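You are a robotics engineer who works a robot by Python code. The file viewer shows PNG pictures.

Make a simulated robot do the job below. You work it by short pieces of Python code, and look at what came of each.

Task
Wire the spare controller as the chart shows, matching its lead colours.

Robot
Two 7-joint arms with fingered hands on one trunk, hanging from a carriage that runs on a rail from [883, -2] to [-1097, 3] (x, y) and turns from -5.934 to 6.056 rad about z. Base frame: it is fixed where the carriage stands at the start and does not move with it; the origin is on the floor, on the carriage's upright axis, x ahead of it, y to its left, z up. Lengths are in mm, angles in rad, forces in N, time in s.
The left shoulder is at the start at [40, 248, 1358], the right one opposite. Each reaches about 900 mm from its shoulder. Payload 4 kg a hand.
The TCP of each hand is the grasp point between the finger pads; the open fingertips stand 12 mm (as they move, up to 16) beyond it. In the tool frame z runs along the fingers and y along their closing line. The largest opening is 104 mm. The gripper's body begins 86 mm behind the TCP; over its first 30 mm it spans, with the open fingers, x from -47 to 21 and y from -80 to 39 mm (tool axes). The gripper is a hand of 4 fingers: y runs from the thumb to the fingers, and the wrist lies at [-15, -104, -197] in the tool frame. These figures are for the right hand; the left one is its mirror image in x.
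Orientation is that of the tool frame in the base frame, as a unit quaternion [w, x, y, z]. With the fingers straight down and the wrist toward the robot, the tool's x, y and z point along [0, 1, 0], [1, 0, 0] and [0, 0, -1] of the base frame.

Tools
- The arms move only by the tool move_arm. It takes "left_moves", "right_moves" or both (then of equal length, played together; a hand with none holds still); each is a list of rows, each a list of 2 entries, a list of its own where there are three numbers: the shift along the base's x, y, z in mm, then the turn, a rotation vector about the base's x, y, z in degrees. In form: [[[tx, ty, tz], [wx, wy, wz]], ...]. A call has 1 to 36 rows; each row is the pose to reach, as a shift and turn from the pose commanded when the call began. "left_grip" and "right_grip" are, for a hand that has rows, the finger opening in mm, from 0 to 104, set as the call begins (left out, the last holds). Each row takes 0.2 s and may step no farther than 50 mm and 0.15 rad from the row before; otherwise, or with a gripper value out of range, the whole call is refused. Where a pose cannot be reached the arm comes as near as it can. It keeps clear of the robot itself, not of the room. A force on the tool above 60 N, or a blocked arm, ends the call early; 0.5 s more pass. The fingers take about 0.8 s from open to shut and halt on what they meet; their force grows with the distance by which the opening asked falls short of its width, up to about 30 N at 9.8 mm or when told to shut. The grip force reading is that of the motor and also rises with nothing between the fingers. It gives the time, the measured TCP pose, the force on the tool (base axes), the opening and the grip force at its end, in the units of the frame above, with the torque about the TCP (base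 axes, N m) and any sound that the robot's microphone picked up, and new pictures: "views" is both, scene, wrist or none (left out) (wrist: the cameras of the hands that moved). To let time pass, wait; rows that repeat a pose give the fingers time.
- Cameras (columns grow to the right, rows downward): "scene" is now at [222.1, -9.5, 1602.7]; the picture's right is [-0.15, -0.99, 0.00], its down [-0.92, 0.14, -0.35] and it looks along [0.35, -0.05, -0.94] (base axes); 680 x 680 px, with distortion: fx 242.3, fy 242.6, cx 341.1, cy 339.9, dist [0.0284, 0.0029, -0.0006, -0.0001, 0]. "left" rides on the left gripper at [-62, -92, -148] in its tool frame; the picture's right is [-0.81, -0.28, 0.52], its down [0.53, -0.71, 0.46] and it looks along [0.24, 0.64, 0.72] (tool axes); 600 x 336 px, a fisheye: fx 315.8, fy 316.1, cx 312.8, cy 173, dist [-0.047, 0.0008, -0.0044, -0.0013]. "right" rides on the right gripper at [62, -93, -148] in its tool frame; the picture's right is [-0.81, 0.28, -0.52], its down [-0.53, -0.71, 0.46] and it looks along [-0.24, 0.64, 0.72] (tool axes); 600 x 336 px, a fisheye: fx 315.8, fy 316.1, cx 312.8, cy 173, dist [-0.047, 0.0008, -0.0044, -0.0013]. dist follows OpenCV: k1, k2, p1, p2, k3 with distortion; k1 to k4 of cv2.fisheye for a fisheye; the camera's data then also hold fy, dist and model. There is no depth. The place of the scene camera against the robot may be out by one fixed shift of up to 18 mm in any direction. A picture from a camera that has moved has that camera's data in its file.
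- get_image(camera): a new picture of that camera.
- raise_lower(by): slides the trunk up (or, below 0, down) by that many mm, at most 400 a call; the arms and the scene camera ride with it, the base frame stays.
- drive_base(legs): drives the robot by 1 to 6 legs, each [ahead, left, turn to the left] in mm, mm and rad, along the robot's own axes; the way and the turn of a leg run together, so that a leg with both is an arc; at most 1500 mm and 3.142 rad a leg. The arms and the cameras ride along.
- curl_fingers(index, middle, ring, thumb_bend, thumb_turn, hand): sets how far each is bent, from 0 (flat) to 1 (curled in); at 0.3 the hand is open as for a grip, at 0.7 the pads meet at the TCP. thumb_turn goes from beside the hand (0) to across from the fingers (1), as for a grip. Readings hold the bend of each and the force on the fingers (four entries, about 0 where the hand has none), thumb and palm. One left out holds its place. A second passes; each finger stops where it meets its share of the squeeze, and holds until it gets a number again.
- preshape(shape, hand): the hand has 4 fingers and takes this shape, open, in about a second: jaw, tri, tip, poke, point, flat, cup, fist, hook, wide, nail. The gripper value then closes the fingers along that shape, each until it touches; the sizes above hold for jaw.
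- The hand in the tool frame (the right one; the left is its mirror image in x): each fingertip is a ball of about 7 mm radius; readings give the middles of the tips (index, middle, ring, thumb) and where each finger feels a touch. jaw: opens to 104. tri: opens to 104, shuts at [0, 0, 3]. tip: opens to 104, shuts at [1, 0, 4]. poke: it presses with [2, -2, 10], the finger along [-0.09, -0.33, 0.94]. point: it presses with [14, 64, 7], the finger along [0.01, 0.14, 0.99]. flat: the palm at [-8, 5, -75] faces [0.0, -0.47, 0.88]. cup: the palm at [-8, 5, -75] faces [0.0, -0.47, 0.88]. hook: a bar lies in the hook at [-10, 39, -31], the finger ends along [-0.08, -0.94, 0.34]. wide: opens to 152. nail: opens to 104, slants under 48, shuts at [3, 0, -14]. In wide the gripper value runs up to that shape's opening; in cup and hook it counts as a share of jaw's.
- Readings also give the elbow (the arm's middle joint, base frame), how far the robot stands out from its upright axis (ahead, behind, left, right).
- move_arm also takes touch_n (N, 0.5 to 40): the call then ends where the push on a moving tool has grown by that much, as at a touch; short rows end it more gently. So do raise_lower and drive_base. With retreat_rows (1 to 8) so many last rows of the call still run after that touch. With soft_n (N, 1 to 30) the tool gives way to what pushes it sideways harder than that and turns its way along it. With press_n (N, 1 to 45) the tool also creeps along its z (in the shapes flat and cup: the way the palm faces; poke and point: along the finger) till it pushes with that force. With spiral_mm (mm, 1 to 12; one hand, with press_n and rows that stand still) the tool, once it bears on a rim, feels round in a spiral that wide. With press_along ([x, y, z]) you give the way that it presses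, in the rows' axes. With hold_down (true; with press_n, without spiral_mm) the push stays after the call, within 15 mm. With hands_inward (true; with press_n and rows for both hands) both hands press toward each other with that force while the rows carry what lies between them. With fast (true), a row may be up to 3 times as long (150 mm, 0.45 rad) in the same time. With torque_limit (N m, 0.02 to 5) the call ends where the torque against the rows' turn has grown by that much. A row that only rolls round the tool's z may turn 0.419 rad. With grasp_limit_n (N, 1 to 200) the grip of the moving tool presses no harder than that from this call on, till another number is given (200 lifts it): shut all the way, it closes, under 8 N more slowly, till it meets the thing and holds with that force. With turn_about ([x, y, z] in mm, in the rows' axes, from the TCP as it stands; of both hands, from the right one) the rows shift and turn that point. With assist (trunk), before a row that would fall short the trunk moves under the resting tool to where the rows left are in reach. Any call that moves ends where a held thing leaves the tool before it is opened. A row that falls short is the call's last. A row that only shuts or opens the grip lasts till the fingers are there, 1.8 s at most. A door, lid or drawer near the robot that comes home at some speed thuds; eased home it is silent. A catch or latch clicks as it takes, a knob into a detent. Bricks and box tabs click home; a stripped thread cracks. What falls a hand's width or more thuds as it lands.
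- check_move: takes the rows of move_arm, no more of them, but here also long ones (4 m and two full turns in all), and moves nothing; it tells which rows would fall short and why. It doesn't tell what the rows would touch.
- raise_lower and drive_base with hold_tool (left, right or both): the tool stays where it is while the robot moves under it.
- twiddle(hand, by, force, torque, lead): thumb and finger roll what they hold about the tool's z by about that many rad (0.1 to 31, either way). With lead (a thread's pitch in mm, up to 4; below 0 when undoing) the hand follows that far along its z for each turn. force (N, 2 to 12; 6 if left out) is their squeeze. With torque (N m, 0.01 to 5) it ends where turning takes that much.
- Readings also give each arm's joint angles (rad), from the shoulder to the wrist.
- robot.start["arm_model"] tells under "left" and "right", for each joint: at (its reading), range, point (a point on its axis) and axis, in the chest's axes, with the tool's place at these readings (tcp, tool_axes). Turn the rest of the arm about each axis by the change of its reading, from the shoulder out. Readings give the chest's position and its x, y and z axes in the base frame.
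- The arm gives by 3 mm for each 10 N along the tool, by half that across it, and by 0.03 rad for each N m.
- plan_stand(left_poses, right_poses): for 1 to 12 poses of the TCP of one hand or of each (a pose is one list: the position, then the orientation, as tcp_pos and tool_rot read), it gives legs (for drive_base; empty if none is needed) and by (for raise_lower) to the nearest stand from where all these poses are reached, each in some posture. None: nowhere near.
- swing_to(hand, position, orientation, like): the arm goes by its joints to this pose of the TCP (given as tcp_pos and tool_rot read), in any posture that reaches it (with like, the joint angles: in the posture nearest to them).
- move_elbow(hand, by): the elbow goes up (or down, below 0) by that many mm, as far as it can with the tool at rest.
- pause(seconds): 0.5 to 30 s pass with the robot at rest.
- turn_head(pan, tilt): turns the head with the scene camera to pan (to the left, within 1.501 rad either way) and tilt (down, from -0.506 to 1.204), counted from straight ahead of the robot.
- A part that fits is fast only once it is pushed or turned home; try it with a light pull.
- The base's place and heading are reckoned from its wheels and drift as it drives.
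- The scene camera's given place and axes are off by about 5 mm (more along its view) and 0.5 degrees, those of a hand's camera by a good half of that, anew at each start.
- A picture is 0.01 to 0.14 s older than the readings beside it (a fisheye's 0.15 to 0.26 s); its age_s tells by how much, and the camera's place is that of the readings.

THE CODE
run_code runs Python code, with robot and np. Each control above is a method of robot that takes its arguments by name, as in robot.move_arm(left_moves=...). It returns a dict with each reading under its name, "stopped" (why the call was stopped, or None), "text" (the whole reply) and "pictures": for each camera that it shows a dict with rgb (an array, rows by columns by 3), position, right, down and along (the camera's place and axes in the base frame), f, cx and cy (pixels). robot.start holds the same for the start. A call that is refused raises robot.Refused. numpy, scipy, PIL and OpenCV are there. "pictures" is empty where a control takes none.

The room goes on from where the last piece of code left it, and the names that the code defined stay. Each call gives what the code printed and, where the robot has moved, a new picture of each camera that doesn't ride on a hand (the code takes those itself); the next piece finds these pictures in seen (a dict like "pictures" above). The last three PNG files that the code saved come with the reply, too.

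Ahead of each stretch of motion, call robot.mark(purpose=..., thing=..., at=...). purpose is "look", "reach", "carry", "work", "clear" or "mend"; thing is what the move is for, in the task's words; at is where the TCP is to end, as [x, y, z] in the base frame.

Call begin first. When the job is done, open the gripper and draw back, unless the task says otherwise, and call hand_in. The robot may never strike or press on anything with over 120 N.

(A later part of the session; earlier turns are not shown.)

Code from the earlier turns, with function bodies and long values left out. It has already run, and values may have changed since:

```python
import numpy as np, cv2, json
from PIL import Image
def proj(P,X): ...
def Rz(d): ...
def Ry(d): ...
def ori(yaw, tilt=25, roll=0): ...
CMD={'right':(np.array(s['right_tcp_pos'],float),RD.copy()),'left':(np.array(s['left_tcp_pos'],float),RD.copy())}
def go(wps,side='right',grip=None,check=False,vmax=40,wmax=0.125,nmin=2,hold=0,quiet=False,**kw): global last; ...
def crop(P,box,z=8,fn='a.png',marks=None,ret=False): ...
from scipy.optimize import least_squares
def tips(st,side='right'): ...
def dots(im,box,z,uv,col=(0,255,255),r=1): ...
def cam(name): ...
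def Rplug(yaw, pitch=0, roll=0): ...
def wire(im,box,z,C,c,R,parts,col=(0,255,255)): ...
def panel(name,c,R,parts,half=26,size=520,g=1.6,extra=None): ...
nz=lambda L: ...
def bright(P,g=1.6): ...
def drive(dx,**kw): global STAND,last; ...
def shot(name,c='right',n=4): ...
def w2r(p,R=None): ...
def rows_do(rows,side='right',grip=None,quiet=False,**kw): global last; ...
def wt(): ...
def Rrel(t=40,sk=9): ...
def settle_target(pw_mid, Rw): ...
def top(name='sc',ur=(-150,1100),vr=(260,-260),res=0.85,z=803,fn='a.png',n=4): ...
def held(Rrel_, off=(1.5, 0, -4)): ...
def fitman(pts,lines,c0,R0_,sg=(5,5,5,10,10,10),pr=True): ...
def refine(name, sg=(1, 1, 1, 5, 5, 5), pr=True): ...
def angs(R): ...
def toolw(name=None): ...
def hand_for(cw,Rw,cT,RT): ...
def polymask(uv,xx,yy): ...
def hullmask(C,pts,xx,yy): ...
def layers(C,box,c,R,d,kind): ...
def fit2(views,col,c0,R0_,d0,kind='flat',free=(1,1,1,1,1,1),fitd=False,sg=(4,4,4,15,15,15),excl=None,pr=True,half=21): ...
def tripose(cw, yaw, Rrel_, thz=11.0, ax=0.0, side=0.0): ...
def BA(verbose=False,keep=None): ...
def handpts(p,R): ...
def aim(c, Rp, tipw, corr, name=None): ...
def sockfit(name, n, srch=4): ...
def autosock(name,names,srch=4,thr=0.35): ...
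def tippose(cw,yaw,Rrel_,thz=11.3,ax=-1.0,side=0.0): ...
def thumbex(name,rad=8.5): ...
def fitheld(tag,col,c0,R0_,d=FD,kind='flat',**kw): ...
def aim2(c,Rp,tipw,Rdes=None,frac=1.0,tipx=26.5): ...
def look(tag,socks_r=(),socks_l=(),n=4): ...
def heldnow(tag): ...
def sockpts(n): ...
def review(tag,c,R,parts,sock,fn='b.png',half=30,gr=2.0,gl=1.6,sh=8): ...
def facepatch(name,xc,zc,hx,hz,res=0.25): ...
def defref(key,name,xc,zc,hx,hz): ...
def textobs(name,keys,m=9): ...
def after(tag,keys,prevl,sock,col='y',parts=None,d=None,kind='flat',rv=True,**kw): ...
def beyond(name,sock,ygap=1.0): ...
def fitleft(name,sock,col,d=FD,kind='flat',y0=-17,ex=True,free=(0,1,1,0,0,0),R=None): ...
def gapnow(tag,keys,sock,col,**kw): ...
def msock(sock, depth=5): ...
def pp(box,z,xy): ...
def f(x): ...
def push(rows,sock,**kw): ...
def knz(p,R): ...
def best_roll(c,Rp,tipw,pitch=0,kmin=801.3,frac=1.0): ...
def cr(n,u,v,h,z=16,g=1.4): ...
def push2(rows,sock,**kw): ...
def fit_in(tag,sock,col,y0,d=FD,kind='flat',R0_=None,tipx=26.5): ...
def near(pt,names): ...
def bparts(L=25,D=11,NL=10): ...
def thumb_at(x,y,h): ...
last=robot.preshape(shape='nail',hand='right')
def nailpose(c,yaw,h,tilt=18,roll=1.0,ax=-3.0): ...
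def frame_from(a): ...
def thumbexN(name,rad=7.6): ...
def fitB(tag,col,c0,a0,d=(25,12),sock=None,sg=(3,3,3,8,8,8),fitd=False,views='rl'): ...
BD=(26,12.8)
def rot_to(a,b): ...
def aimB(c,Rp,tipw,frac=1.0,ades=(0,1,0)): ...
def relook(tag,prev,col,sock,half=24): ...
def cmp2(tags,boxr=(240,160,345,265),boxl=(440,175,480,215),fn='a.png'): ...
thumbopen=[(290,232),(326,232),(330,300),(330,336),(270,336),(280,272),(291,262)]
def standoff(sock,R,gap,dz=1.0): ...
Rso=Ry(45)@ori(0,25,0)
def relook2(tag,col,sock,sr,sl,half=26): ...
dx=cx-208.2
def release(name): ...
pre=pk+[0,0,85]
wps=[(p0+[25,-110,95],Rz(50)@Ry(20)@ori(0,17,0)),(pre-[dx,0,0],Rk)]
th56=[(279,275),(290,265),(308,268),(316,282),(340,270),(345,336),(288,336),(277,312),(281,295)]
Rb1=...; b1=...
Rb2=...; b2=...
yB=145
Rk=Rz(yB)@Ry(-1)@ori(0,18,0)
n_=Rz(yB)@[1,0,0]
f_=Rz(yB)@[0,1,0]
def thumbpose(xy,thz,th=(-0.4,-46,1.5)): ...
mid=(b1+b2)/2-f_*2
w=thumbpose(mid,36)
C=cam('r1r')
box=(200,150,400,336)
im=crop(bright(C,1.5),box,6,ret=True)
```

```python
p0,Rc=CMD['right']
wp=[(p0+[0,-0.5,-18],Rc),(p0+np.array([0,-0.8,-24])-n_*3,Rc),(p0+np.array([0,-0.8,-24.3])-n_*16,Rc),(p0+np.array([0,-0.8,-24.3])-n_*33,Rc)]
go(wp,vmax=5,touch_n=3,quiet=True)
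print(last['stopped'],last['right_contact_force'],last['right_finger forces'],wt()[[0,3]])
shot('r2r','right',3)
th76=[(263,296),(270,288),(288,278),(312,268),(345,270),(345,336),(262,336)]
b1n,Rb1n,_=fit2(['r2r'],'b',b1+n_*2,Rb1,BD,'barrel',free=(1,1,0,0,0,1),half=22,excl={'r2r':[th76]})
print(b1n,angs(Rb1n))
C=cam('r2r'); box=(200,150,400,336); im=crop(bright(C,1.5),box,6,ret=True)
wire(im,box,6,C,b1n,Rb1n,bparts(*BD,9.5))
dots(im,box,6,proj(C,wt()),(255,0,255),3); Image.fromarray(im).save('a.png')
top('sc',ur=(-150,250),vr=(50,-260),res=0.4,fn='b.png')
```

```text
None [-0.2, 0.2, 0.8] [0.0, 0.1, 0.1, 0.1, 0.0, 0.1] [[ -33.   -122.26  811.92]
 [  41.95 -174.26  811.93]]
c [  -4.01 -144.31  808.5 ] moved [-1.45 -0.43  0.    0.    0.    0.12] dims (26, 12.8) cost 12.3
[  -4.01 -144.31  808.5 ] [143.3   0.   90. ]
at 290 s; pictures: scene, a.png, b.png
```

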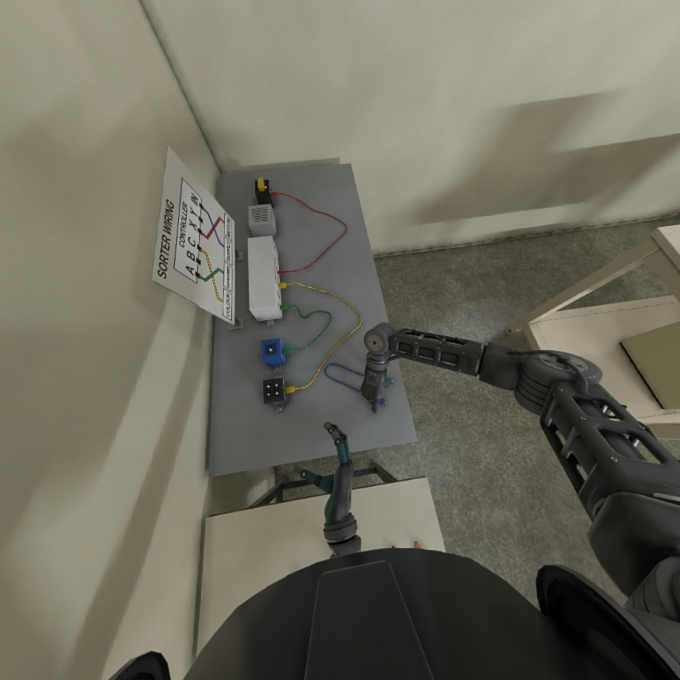

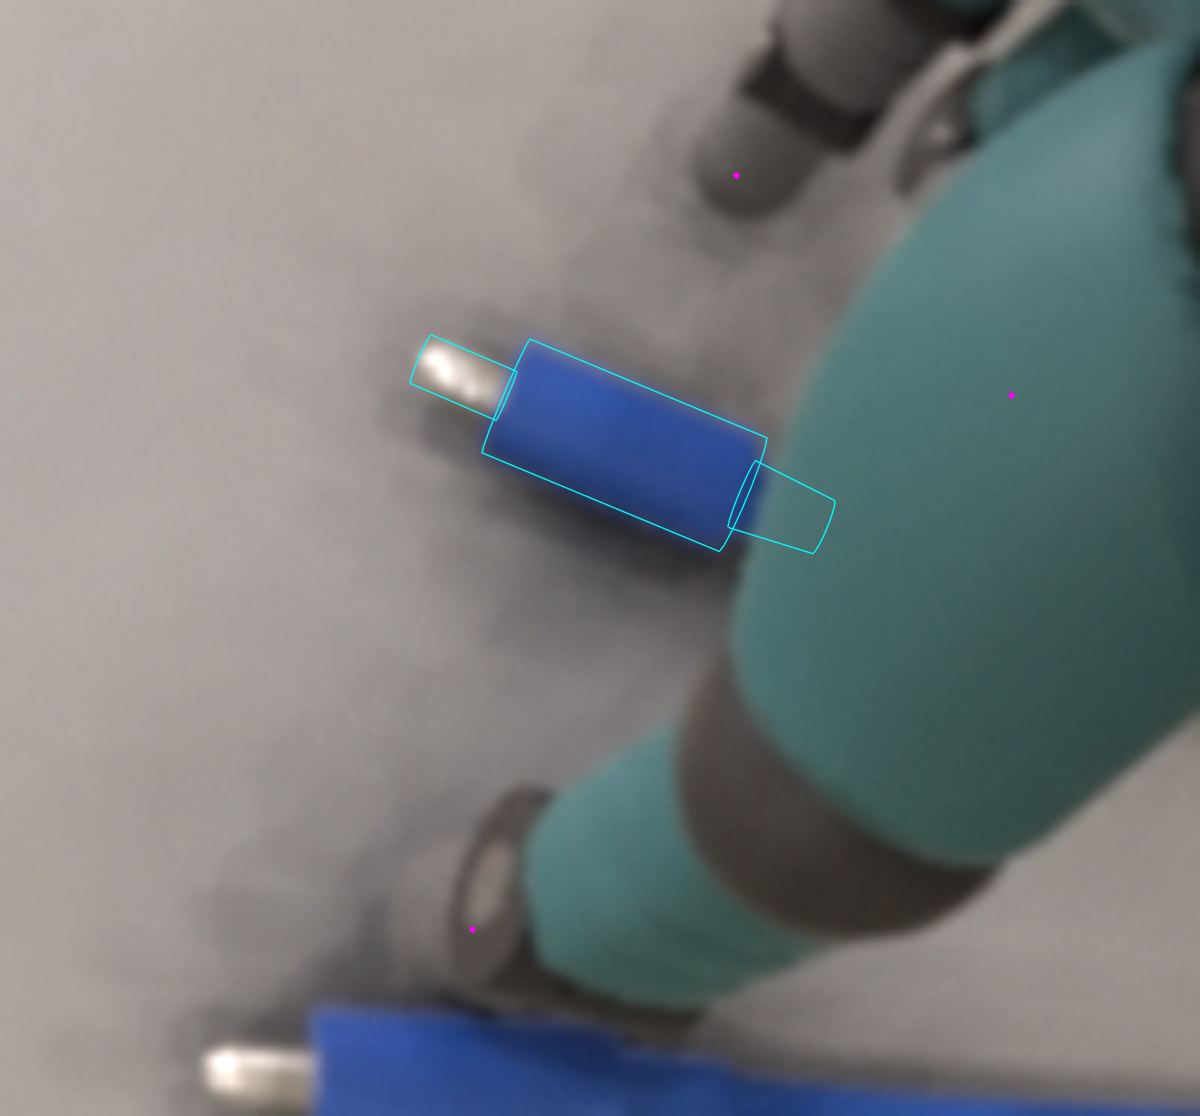

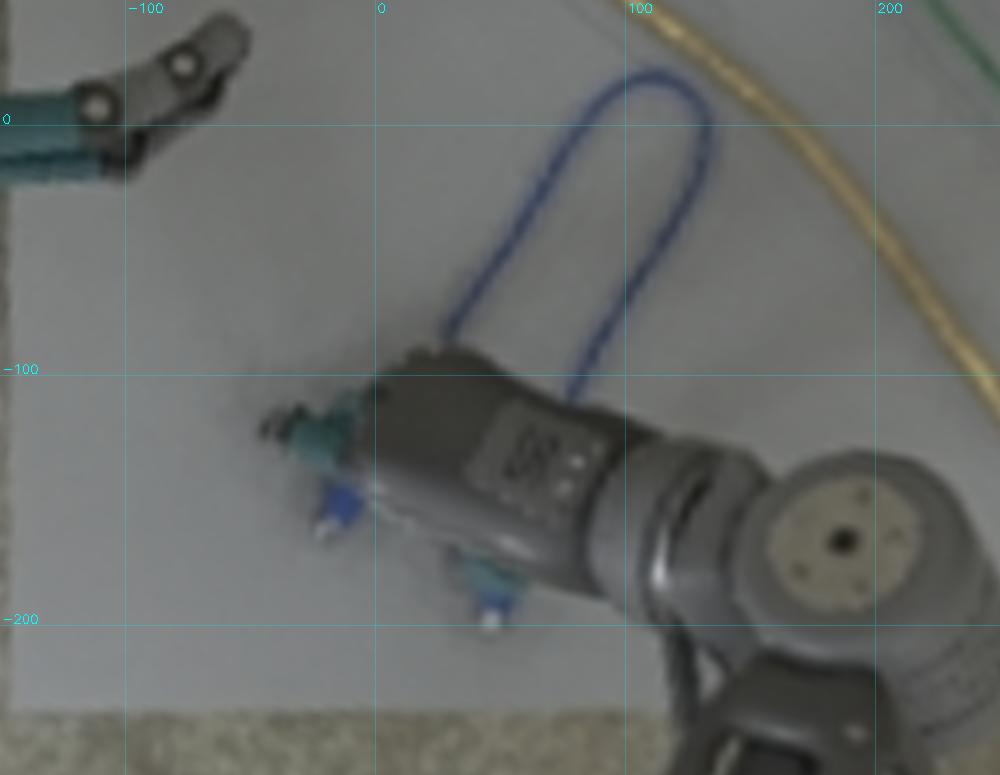

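```python
cR,yR=b1n,143.5
w=nailpose(cR,yR,28,roll=-1); print(w[0],CMD['right'][0])
w=(np.array([w[0][0],w[0][1],CMD['right'][0][2]]),w[1])
go([w],grip=22,vmax=3,nmin=3,quiet=True)
print(last['stopped'],last['right_grip_width'],last['right_fingertips'],wt()[[0,3]])
shot('r3r','right',3)
b1m,Rb1m,_=fit2(['r3r'],'b',cR,Rplug(yR),BD,'barrel',free=(1,1,0,0,0,1),half=22,excl={'r3r':[thumbopen]})
t=wt(); m=(t[0]+t[3])/2; print(b1m,angs(Rb1m),'mid tips rel',Rz(-yR)@(m-b1m))
Image.fromarray(panel('r3r',b1m,Rb1m,bparts(*BD,9.5),half=45,size=900,extra=wt()[[0,3]])).save('a.png')
```

```text
[  -5.76 -144.32  813.61] [   4.29 -147.67  814.35]
None 22.2 [[2.8, 16.7, -14.2], [-7.5, -4.0, -46.5], [-24.8, -7.5, -54.7], [2.3, -19.2, -15.5]] [[ -15.71 -132.75  829.73]
 [  13.65 -153.44  830.02]]
c [  -2.28 -145.39  808.5 ] moved [ 1.73 -1.08  0.    0.    0.   -0.32] dims (26, 12.8) cost 3.9
[  -2.28 -145.39  808.5 ] [143.2   0.   90. ] mid tips rel [ 0.36 -2.59 21.37]
at 291 s; pictures: scene, a.png
```

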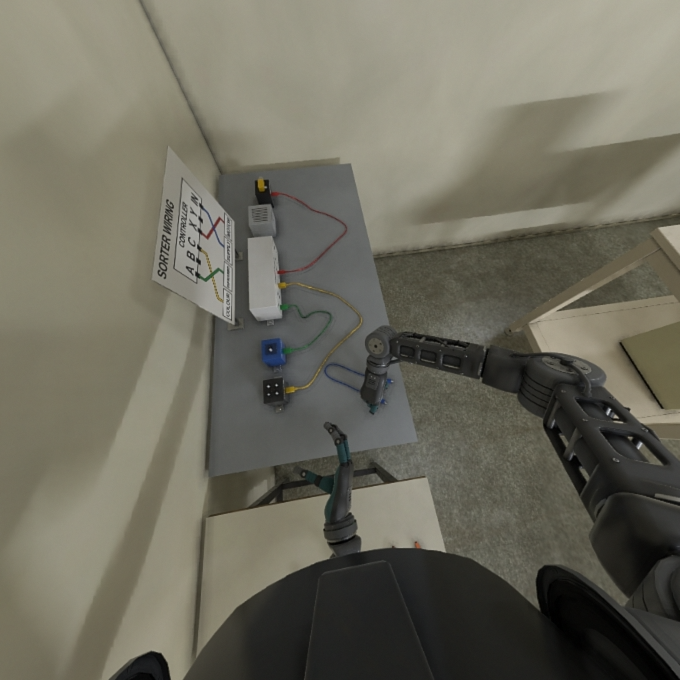

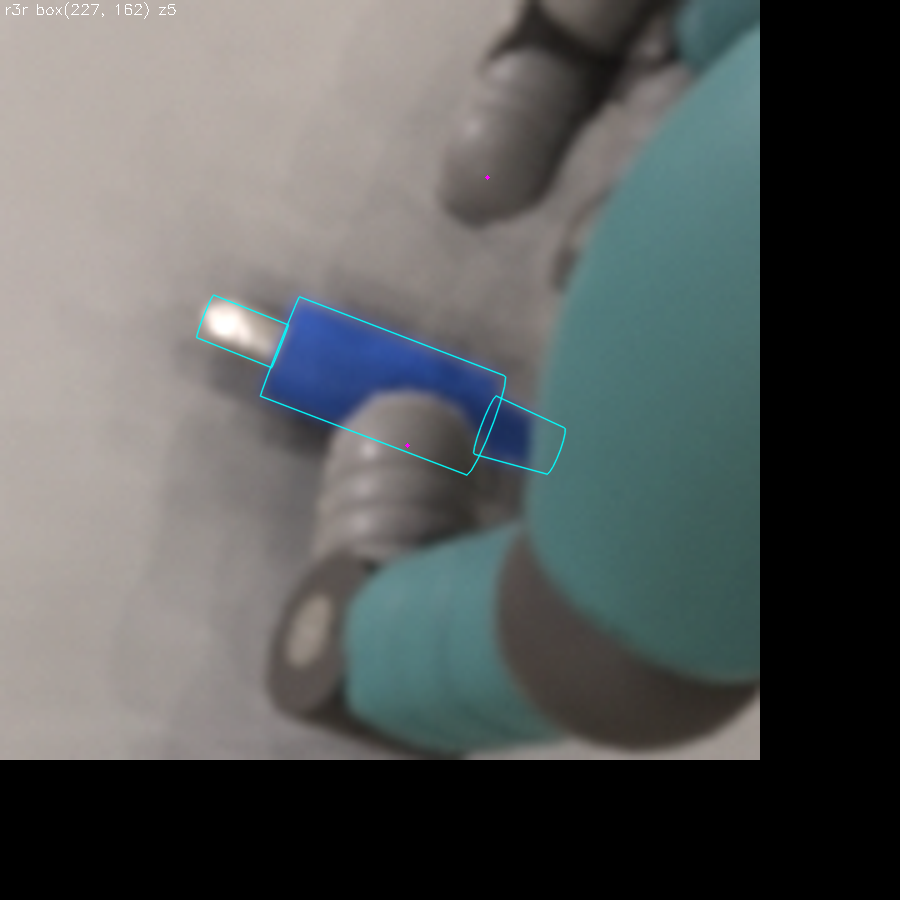

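```python
p0,Rc=CMD['right']
go([(p0+[0.3,-0.2,-27],Rc)],vmax=5,touch_n=3,quiet=True)
print(last['stopped'],last['right_contact_force'],wt()[[0,3]],last['right_finger forces'])
shot('r4r','right',3)
if wt()[[0,3],2].max()<812:
    rows_do([[(0,0,0),(0,0,0)]]*4,grip=4.5,press_n=3,quiet=True)
    print(last['stopped'],last['right_grip_width'],last['right_finger forces'],last['right_contact_force'],last['right_touch'],last['right_fingertips'])
    if last['right_finger forces'][0]>1.0 and last['right_finger forces'][4]>1.0:
        robot.mark(purpose='carry',thing='blue plug to SUPPLY',at=[752.,95.,826.])
        rows_do([[(0,0,z),(0,0,0)] for z in(4,12,20,20)],quiet=True)
        print(last['stopped'],last['right_grip_width'],last['right_finger forces'],last['right_contact_force'],last['right_touch'],last['right_fingertips'])
shot('r5r','right',3)
Image.fromarray(np.hstack([crop(bright(cam(n),1.5),(230,140,370,280),5,ret=True) for n in('r4r','r5r')])).save('a.png')
```

```text
stopped in row 6 (right hand): the force on the tool changed by as much as was asked; the commanded pose now lies on the row's line, as far along as the tool got [-0.5, 0.6, 1.7] [[ -20.49 -130.82  807.58]
 [  10.72 -152.55  808.13]] [0.0, 0.0, 0.0, 0.0, 2.3, 0.0]
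None 7.4 [9.1, 0.0, 0.1, 0.0, 8.5, 0.1] [-0.5, -0.4, 4.0] [[3.5, 5.0, -13.4], None, None, [2.6, -7.1, -14.8]] [[3.5, 9.9, -13.9], [-8.2, -2.3, -59.3], [-25.8, -4.2, -66.1], [3.3, -13.4, -16.0]]
None 7.2 [7.0, 0.1, 0.0, 0.1, 7.2, 0.1] [-0.3, -0.4, -0.5] [[3.0, 5.4, -12.4], None, None, [3.1, -7.4, -13.4]] [[3.5, 9.9, -13.9], [-8.2, -2.3, -59.3], [-25.8, -4.2, -66.1], [3.3, -13.4, -16.0]]
at 296 s; pictures: scene, a.png
```

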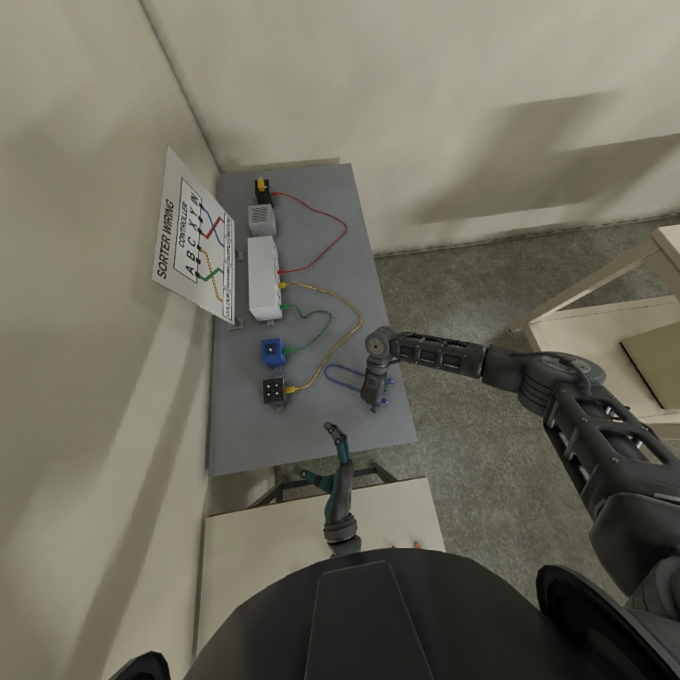

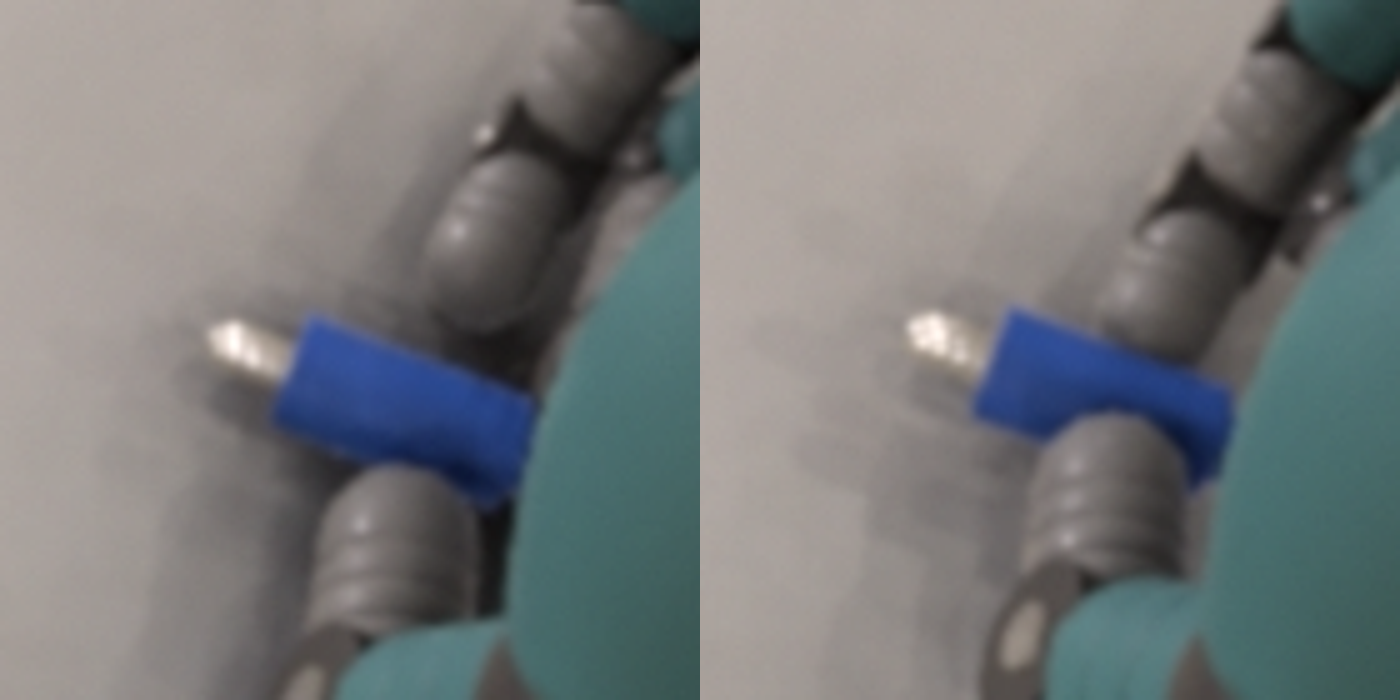

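```python
p0,Rc=CMD['right']
wps=[(p0+[8,0,110],Rz(-10)@Rc),(np.array([60,-148,1070.]),Rz(80)@Ry(15)@ori(0,20,0)),(np.array([138,-130,1170.]),Ry(30)@ori(0,20,0))]
c=go(wps,check=True,vmax=35)
if 'every row' in c['text']:
    go(wps,grip=1.4,vmax=35,quiet=True)
    print(last['stopped'],last['right_grip_width'],last['right_finger forces'],last['right_contact_force'],last['right_touch'],last['right_fingertips'],last['right_joint angles'],last['stands out'])
    look('r6',(),()); shot('sc','scene',3)
    Image.fromarray(np.vstack([bright(cam('r6r'),1.3)['rgb'],bright(cam('r6l'),1.3)['rgb']])).resize((1200,1344)).save('a.png')
    Image.fromarray(crop(bright(cam('sc'),1.6),(260,230,480,450),5,ret=True)).save('b.png')
```

```text
23 rows: every row is in reach
right fingertips at the last pose, as now bent (base frame): [[153.0, -131.0, 1176.0], [162.0, -156.0, 1216.0], [161.0, -175.0, 1217.0], [135.0, -131.0, 1189.0]]
None 6.2 [12.5, 0.1, 0.0, 0.0, 12.4, 0.0] [-0.2, 0.3, -0.1] [[3.8, 5.0, -13.1], None, None, [3.0, -6.8, -14.0]] [[4.4, 9.7, -14.5], [-9.0, -1.7, -59.0], [-25.2, -3.5, -66.4], [2.7, -12.4, -15.6]] [1.353, 0.953, -1.267, 2.025, 1.524, -1.426, 1.244] [526.0, 297.0, 353.0, 570.0]
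at 301 s; pictures: scene, a.png, b.png
```

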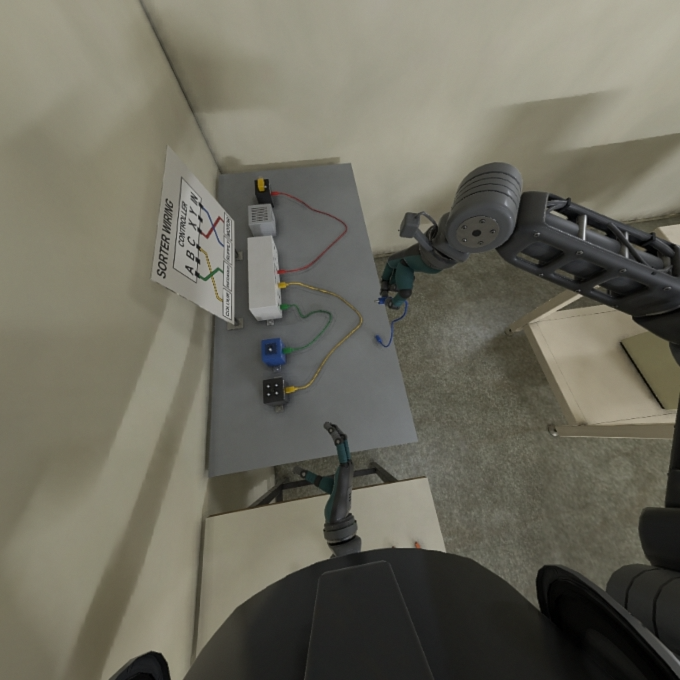

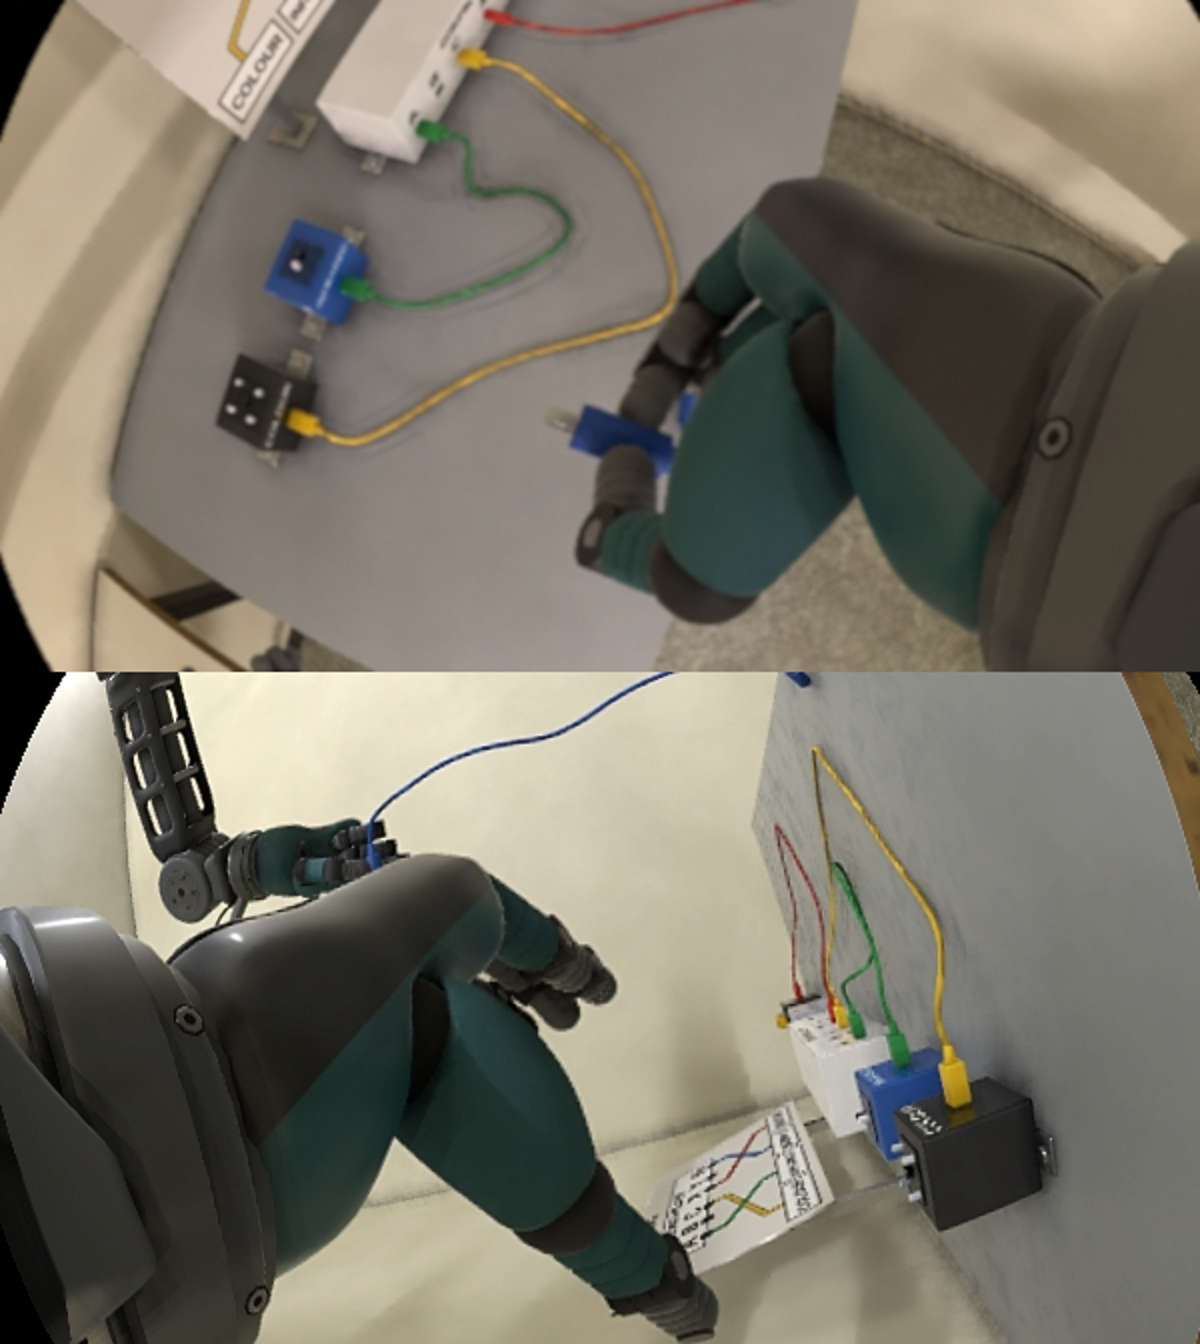

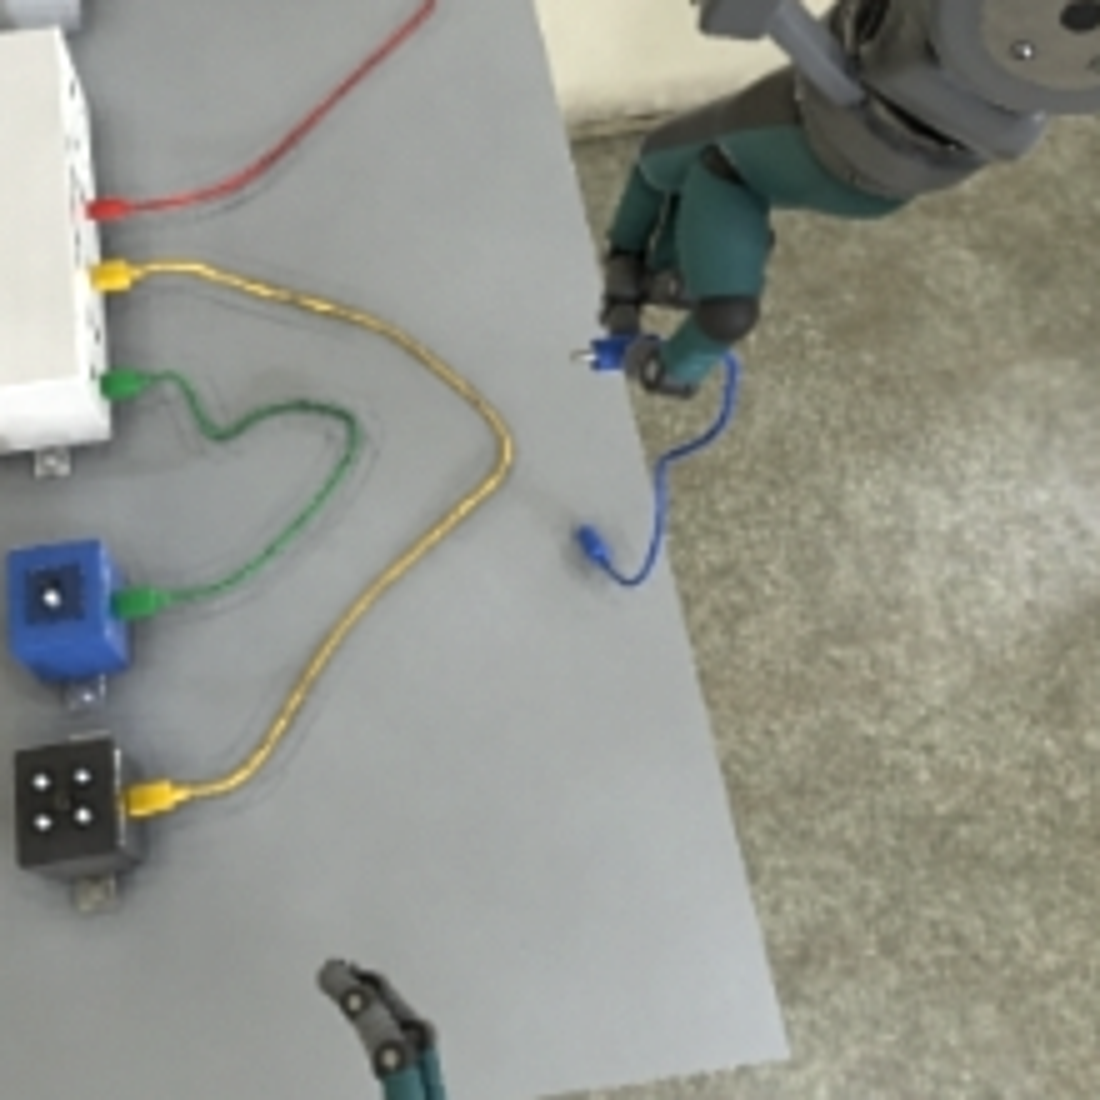

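```python
def rayof(C,uv):
    # back-project by least squares on proj
    def f(a): 
        d=np.array(C['along'])+a[0]*np.array(C['right'])+a[1]*np.array(C['down']); return (proj(C,C['position']+300*d)[0]-uv)
    a=least_squares(f,[(uv[0]-C['cx'])/C['f'],(uv[1]-C['cy'])/C['f']]).x
    d=np.array(C['along'])+a[0]*np.array(C['right'])+a[1]*np.array(C['down']); return np.array(C['position']),d/np.linalg.norm(d)
def tri2(obs):
    A=np.zeros((3,3)); b=np.zeros(3); rs=[rayof(cam(n),np.array(uv,float)) for n,uv in obs]
    for o,d in rs: M=np.eye(3)-np.outer(d,d); A+=M; b+=M@o
    X=np.linalg.solve(A,b); return X,[round(np.linalg.norm(np.cross(X-o,d)),1) for o,d in rs]
Image.fromarray(np.hstack([crop(bright(cam('r6l'),1.5),(380,0,430,50),12,ret=True),crop(bright(cam('sc'),1.8),(355,315,405,365),12,ret=True)])).save('a.png')
print(tri2([('r6l',(403,4.5)),('sc',(377,336.5))]))
```

```text
(array([ 206.82, -177.42,  805.97]), [np.float64(2.5), np.float64(2.5)])
at 301 s; pictures: a.png
```

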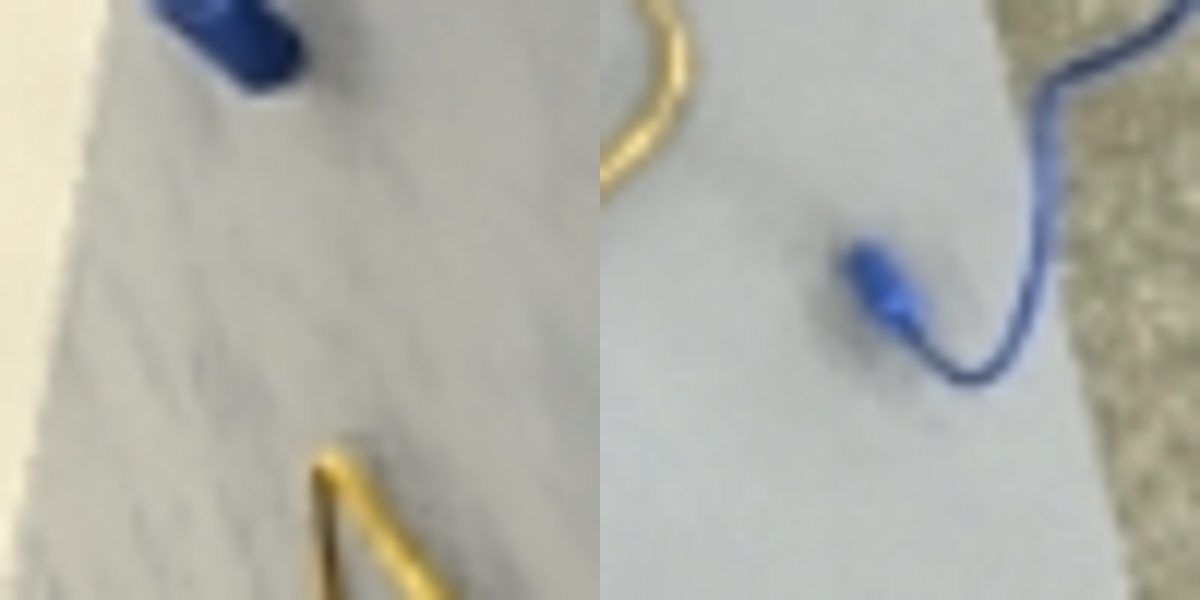

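```python
drive(312-last['robot x, y, heading'][0])
print(last['right_finger forces'],last.get('heard'))
look('s0',('IN','Y','SUP'),('Y','IN','SUP')); shot('sc','scene',3)
Image.fromarray(np.vstack([bright(cam('s0r'),1.3)['rgb'],bright(cam('s0l'),1.3)['rgb']])).resize((1200,1344)).save('a.png')
top('sc',ur=(300,1050),vr=(200,-300),res=0.6,fn='b.png')
```

```text
time 305.1
stopped None
right_tcp_pos [758.5, -134.0, 1168.2]
right_tool_rot [-0.3, 0.708, 0.637, -0.062]
right_contact_force [0.9, 0.6, -0.2]
right_ft_torque [0.0, 0.01, 0.0]
right_grip_width 6.2
right_gripper_force 12.8
right_bend [0.75, 1.0, 1.0, 0.5, 1.0]
right_finger forces [12.4, 0.1, 0.0, 0.0, 12.5, 0.0]
right_fingertips [[4.4, 9.7, -14.5], [-9.0, -1.7, -59.0], [-25.2, -3.5, -66.4], [2.7, -12.4, -15.6]]
right_joint angles [1.353, 0.953, -1.267, 2.025, 1.524, -1.426, 1.243]
right_elbow [556.9, -499.1, 1317.1]
chest position [311.7, -0.8, 1356.2]
robot x, y, heading [311.8, -3.4, -0.011]
stands out [526.0, 297.0, 354.0, 570.0]
* right_touch [[2.5, 4.8, -12.9], None, None, [2.5, -6.7, -14.4]]
* stops so far 1
[12.4, 0.1, 0.0, 0.0, 12.5, 0.0] None
s0r: IN [-0.1 -2.3] q0.04 ; Y [-0.  -2.2] q0.04 ; SUP [-0.1 -2.2] q0.03 ; 
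s0r pic err [-0.26 -0.28  0.19 -2.3   5.73  1.66] res px [ 0.   0.1 -0.1  0.1  0.1 -0.1]
s0l: Y [-1.1 -1.1] q0.03 ; IN [-0.8 -0.8] q0.03 ; SUP [-0.9  0.2] q0.14 ; 
s0l pic err [-1.12  0.92  0.07  2.6   3.32 -2.58] res px [ 0.1  0.1 -0.1  0.1 -0.  -0.2]
at 305 s; pictures: scene, a.png, b.png
```

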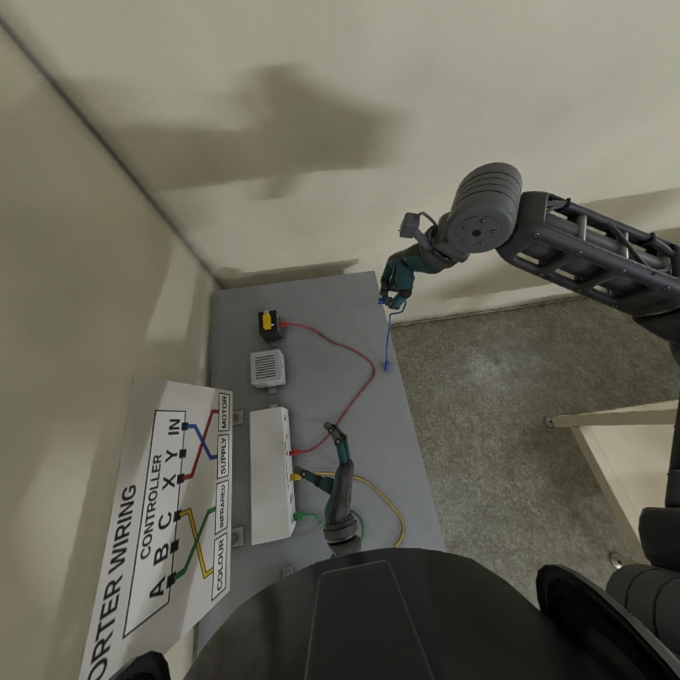

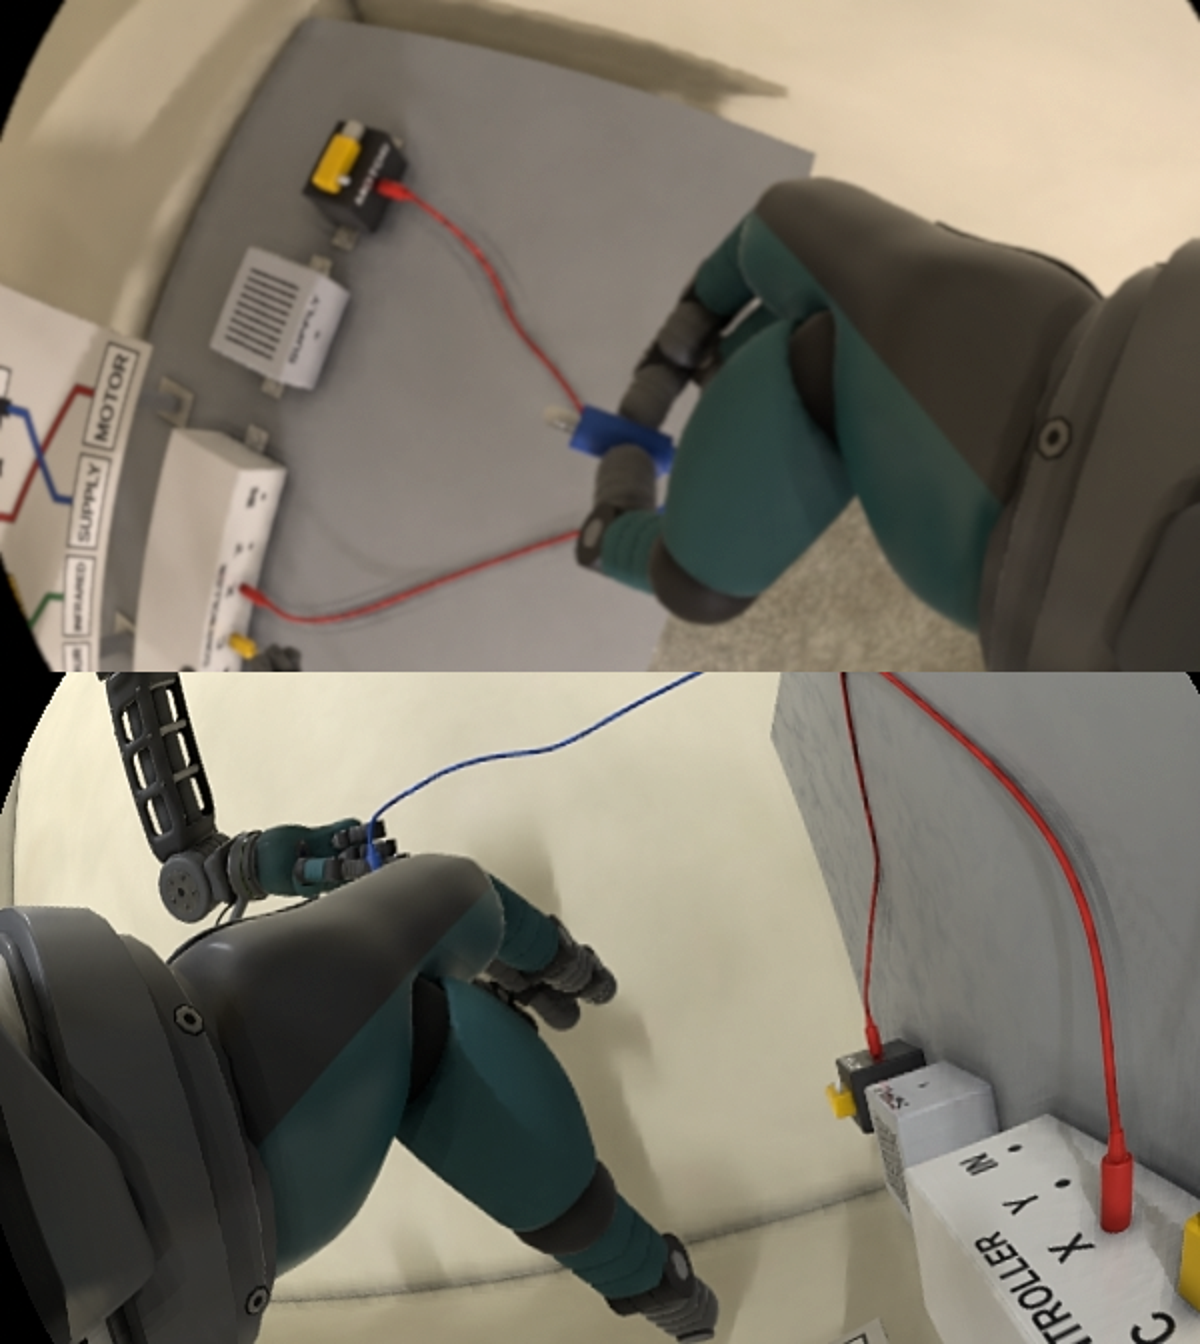

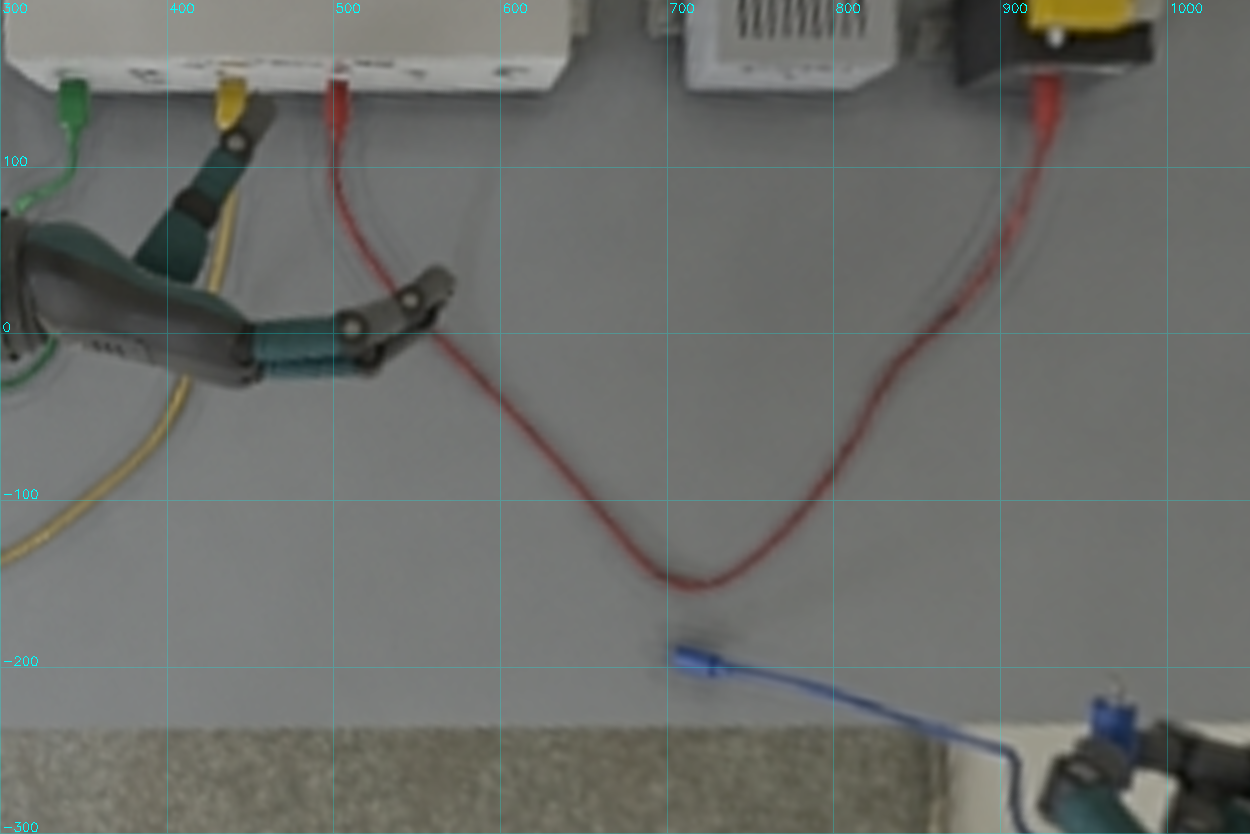

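```python
BA()
cT=np.array([5.3,-2.8,-13.4]); aT=np.array([0.965,0.0,0.26]); aT/=np.linalg.norm(aT)
so=standoff('SUP',Rso,25,3); print(so[0])
p0,Rc=CMD['right']
wps=[(np.array([738,-72,1148.]),Ry(33)@ori(0,21,0)),(np.array([745,5,1060.]),Ry(38)@ori(0,23,0)),(np.array([750,55,940.]),Ry(43)@ori(0,25,0)),(so[0]+[0,-15,25],Rso),so]
c=go(wps,check=True,vmax=28)
if 'every row' in c['text']:
    go(wps,vmax=28,hold=1,quiet=True)
    print(last['stopped'],last['right_grip_width'],last['right_finger forces'],last['right_contact_force'],last['right_touch'],last['right_fingertips'],last.get('heard'))
    look('s1',('SUP',),('Y','IN','SUP')); 
    Image.fromarray(np.vstack([bright(cam('s1r'),1.3)['rgb'],bright(cam('s1l'),1.3)['rgb']])).resize((1200,1344)).save('a.png')
    top('sc',ur=(300,1050),vr=(200,-300),res=0.6,fn='b.png')
```

```text
cost 161.5 mount {'scene': array([-0.83,  0.23, -3.55,  1.23, -0.36, -2.09]), 'left': array([ 0.82,  1.3 , -4.69, -0.02, -2.66,  0.32]), 'right': array([ 1.69,  2.16,  2.13, -1.58,  0.55,  2.5 ])} stand [-0.56  0.7  -0.3 ]
{'A': array([357.45, 143.78, 837.74]), 'B': array([402.43, 143.68, 837.79]), 'C': array([447.34, 143.66, 837.74]), 'X': array([507.34, 143.68, 837.74]), 'Y': array([552.5 , 143.75, 837.66]), 'IN': array([604.52, 143.73, 837.73]), 'INF': array([191.88, 143.8 , 837.66]), 'SUP': array([762.81, 143.77, 837.86]), 'COL': array([ 61.98, 143.85, 837.54]), 'MOT': array([912.63, 143.65, 837.74])}
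[752.41  96.9  825.97]
16 rows: every row is in reach
right fingertips at the last pose, as now bent (base frame): [[769.0, 94.0, 830.0], [786.0, 64.0, 863.0], [785.0, 46.0, 863.0], [754.0, 93.0, 845.0]]
None 5.5 [23.3, 0.0, 0.0, 0.1, 23.2, 0.0] [0.8, 0.6, -0.3] [[3.8, 5.4, -12.8], None, None, [3.5, -6.8, -13.8]] [[4.4, 9.7, -14.5], [-8.2, -3.8, -58.7], [-24.9, -4.8, -65.6], [3.6, -12.2, -15.2]] None
s1r: SUP [0.1 2.8] q0.02 ; 
s1r pic err [ 0.83  0.28 -0.07  1.08 -3.43 -1.31] res px [-0. -0.]
s1l: Y [ 0.2 -0.8] q0.02 ; IN [ 0.2 -0.9] q0.02 ; SUP [ 0.7 -1.2] q0.11 ; 
s1l pic err [-0.2  -0.09 -0.36 -1.35 -4.09  3.55] res px [-0.  -0.   0.1 -0.1 -0.1  0.1]
at 309 s; pictures: scene, a.png, b.png
```

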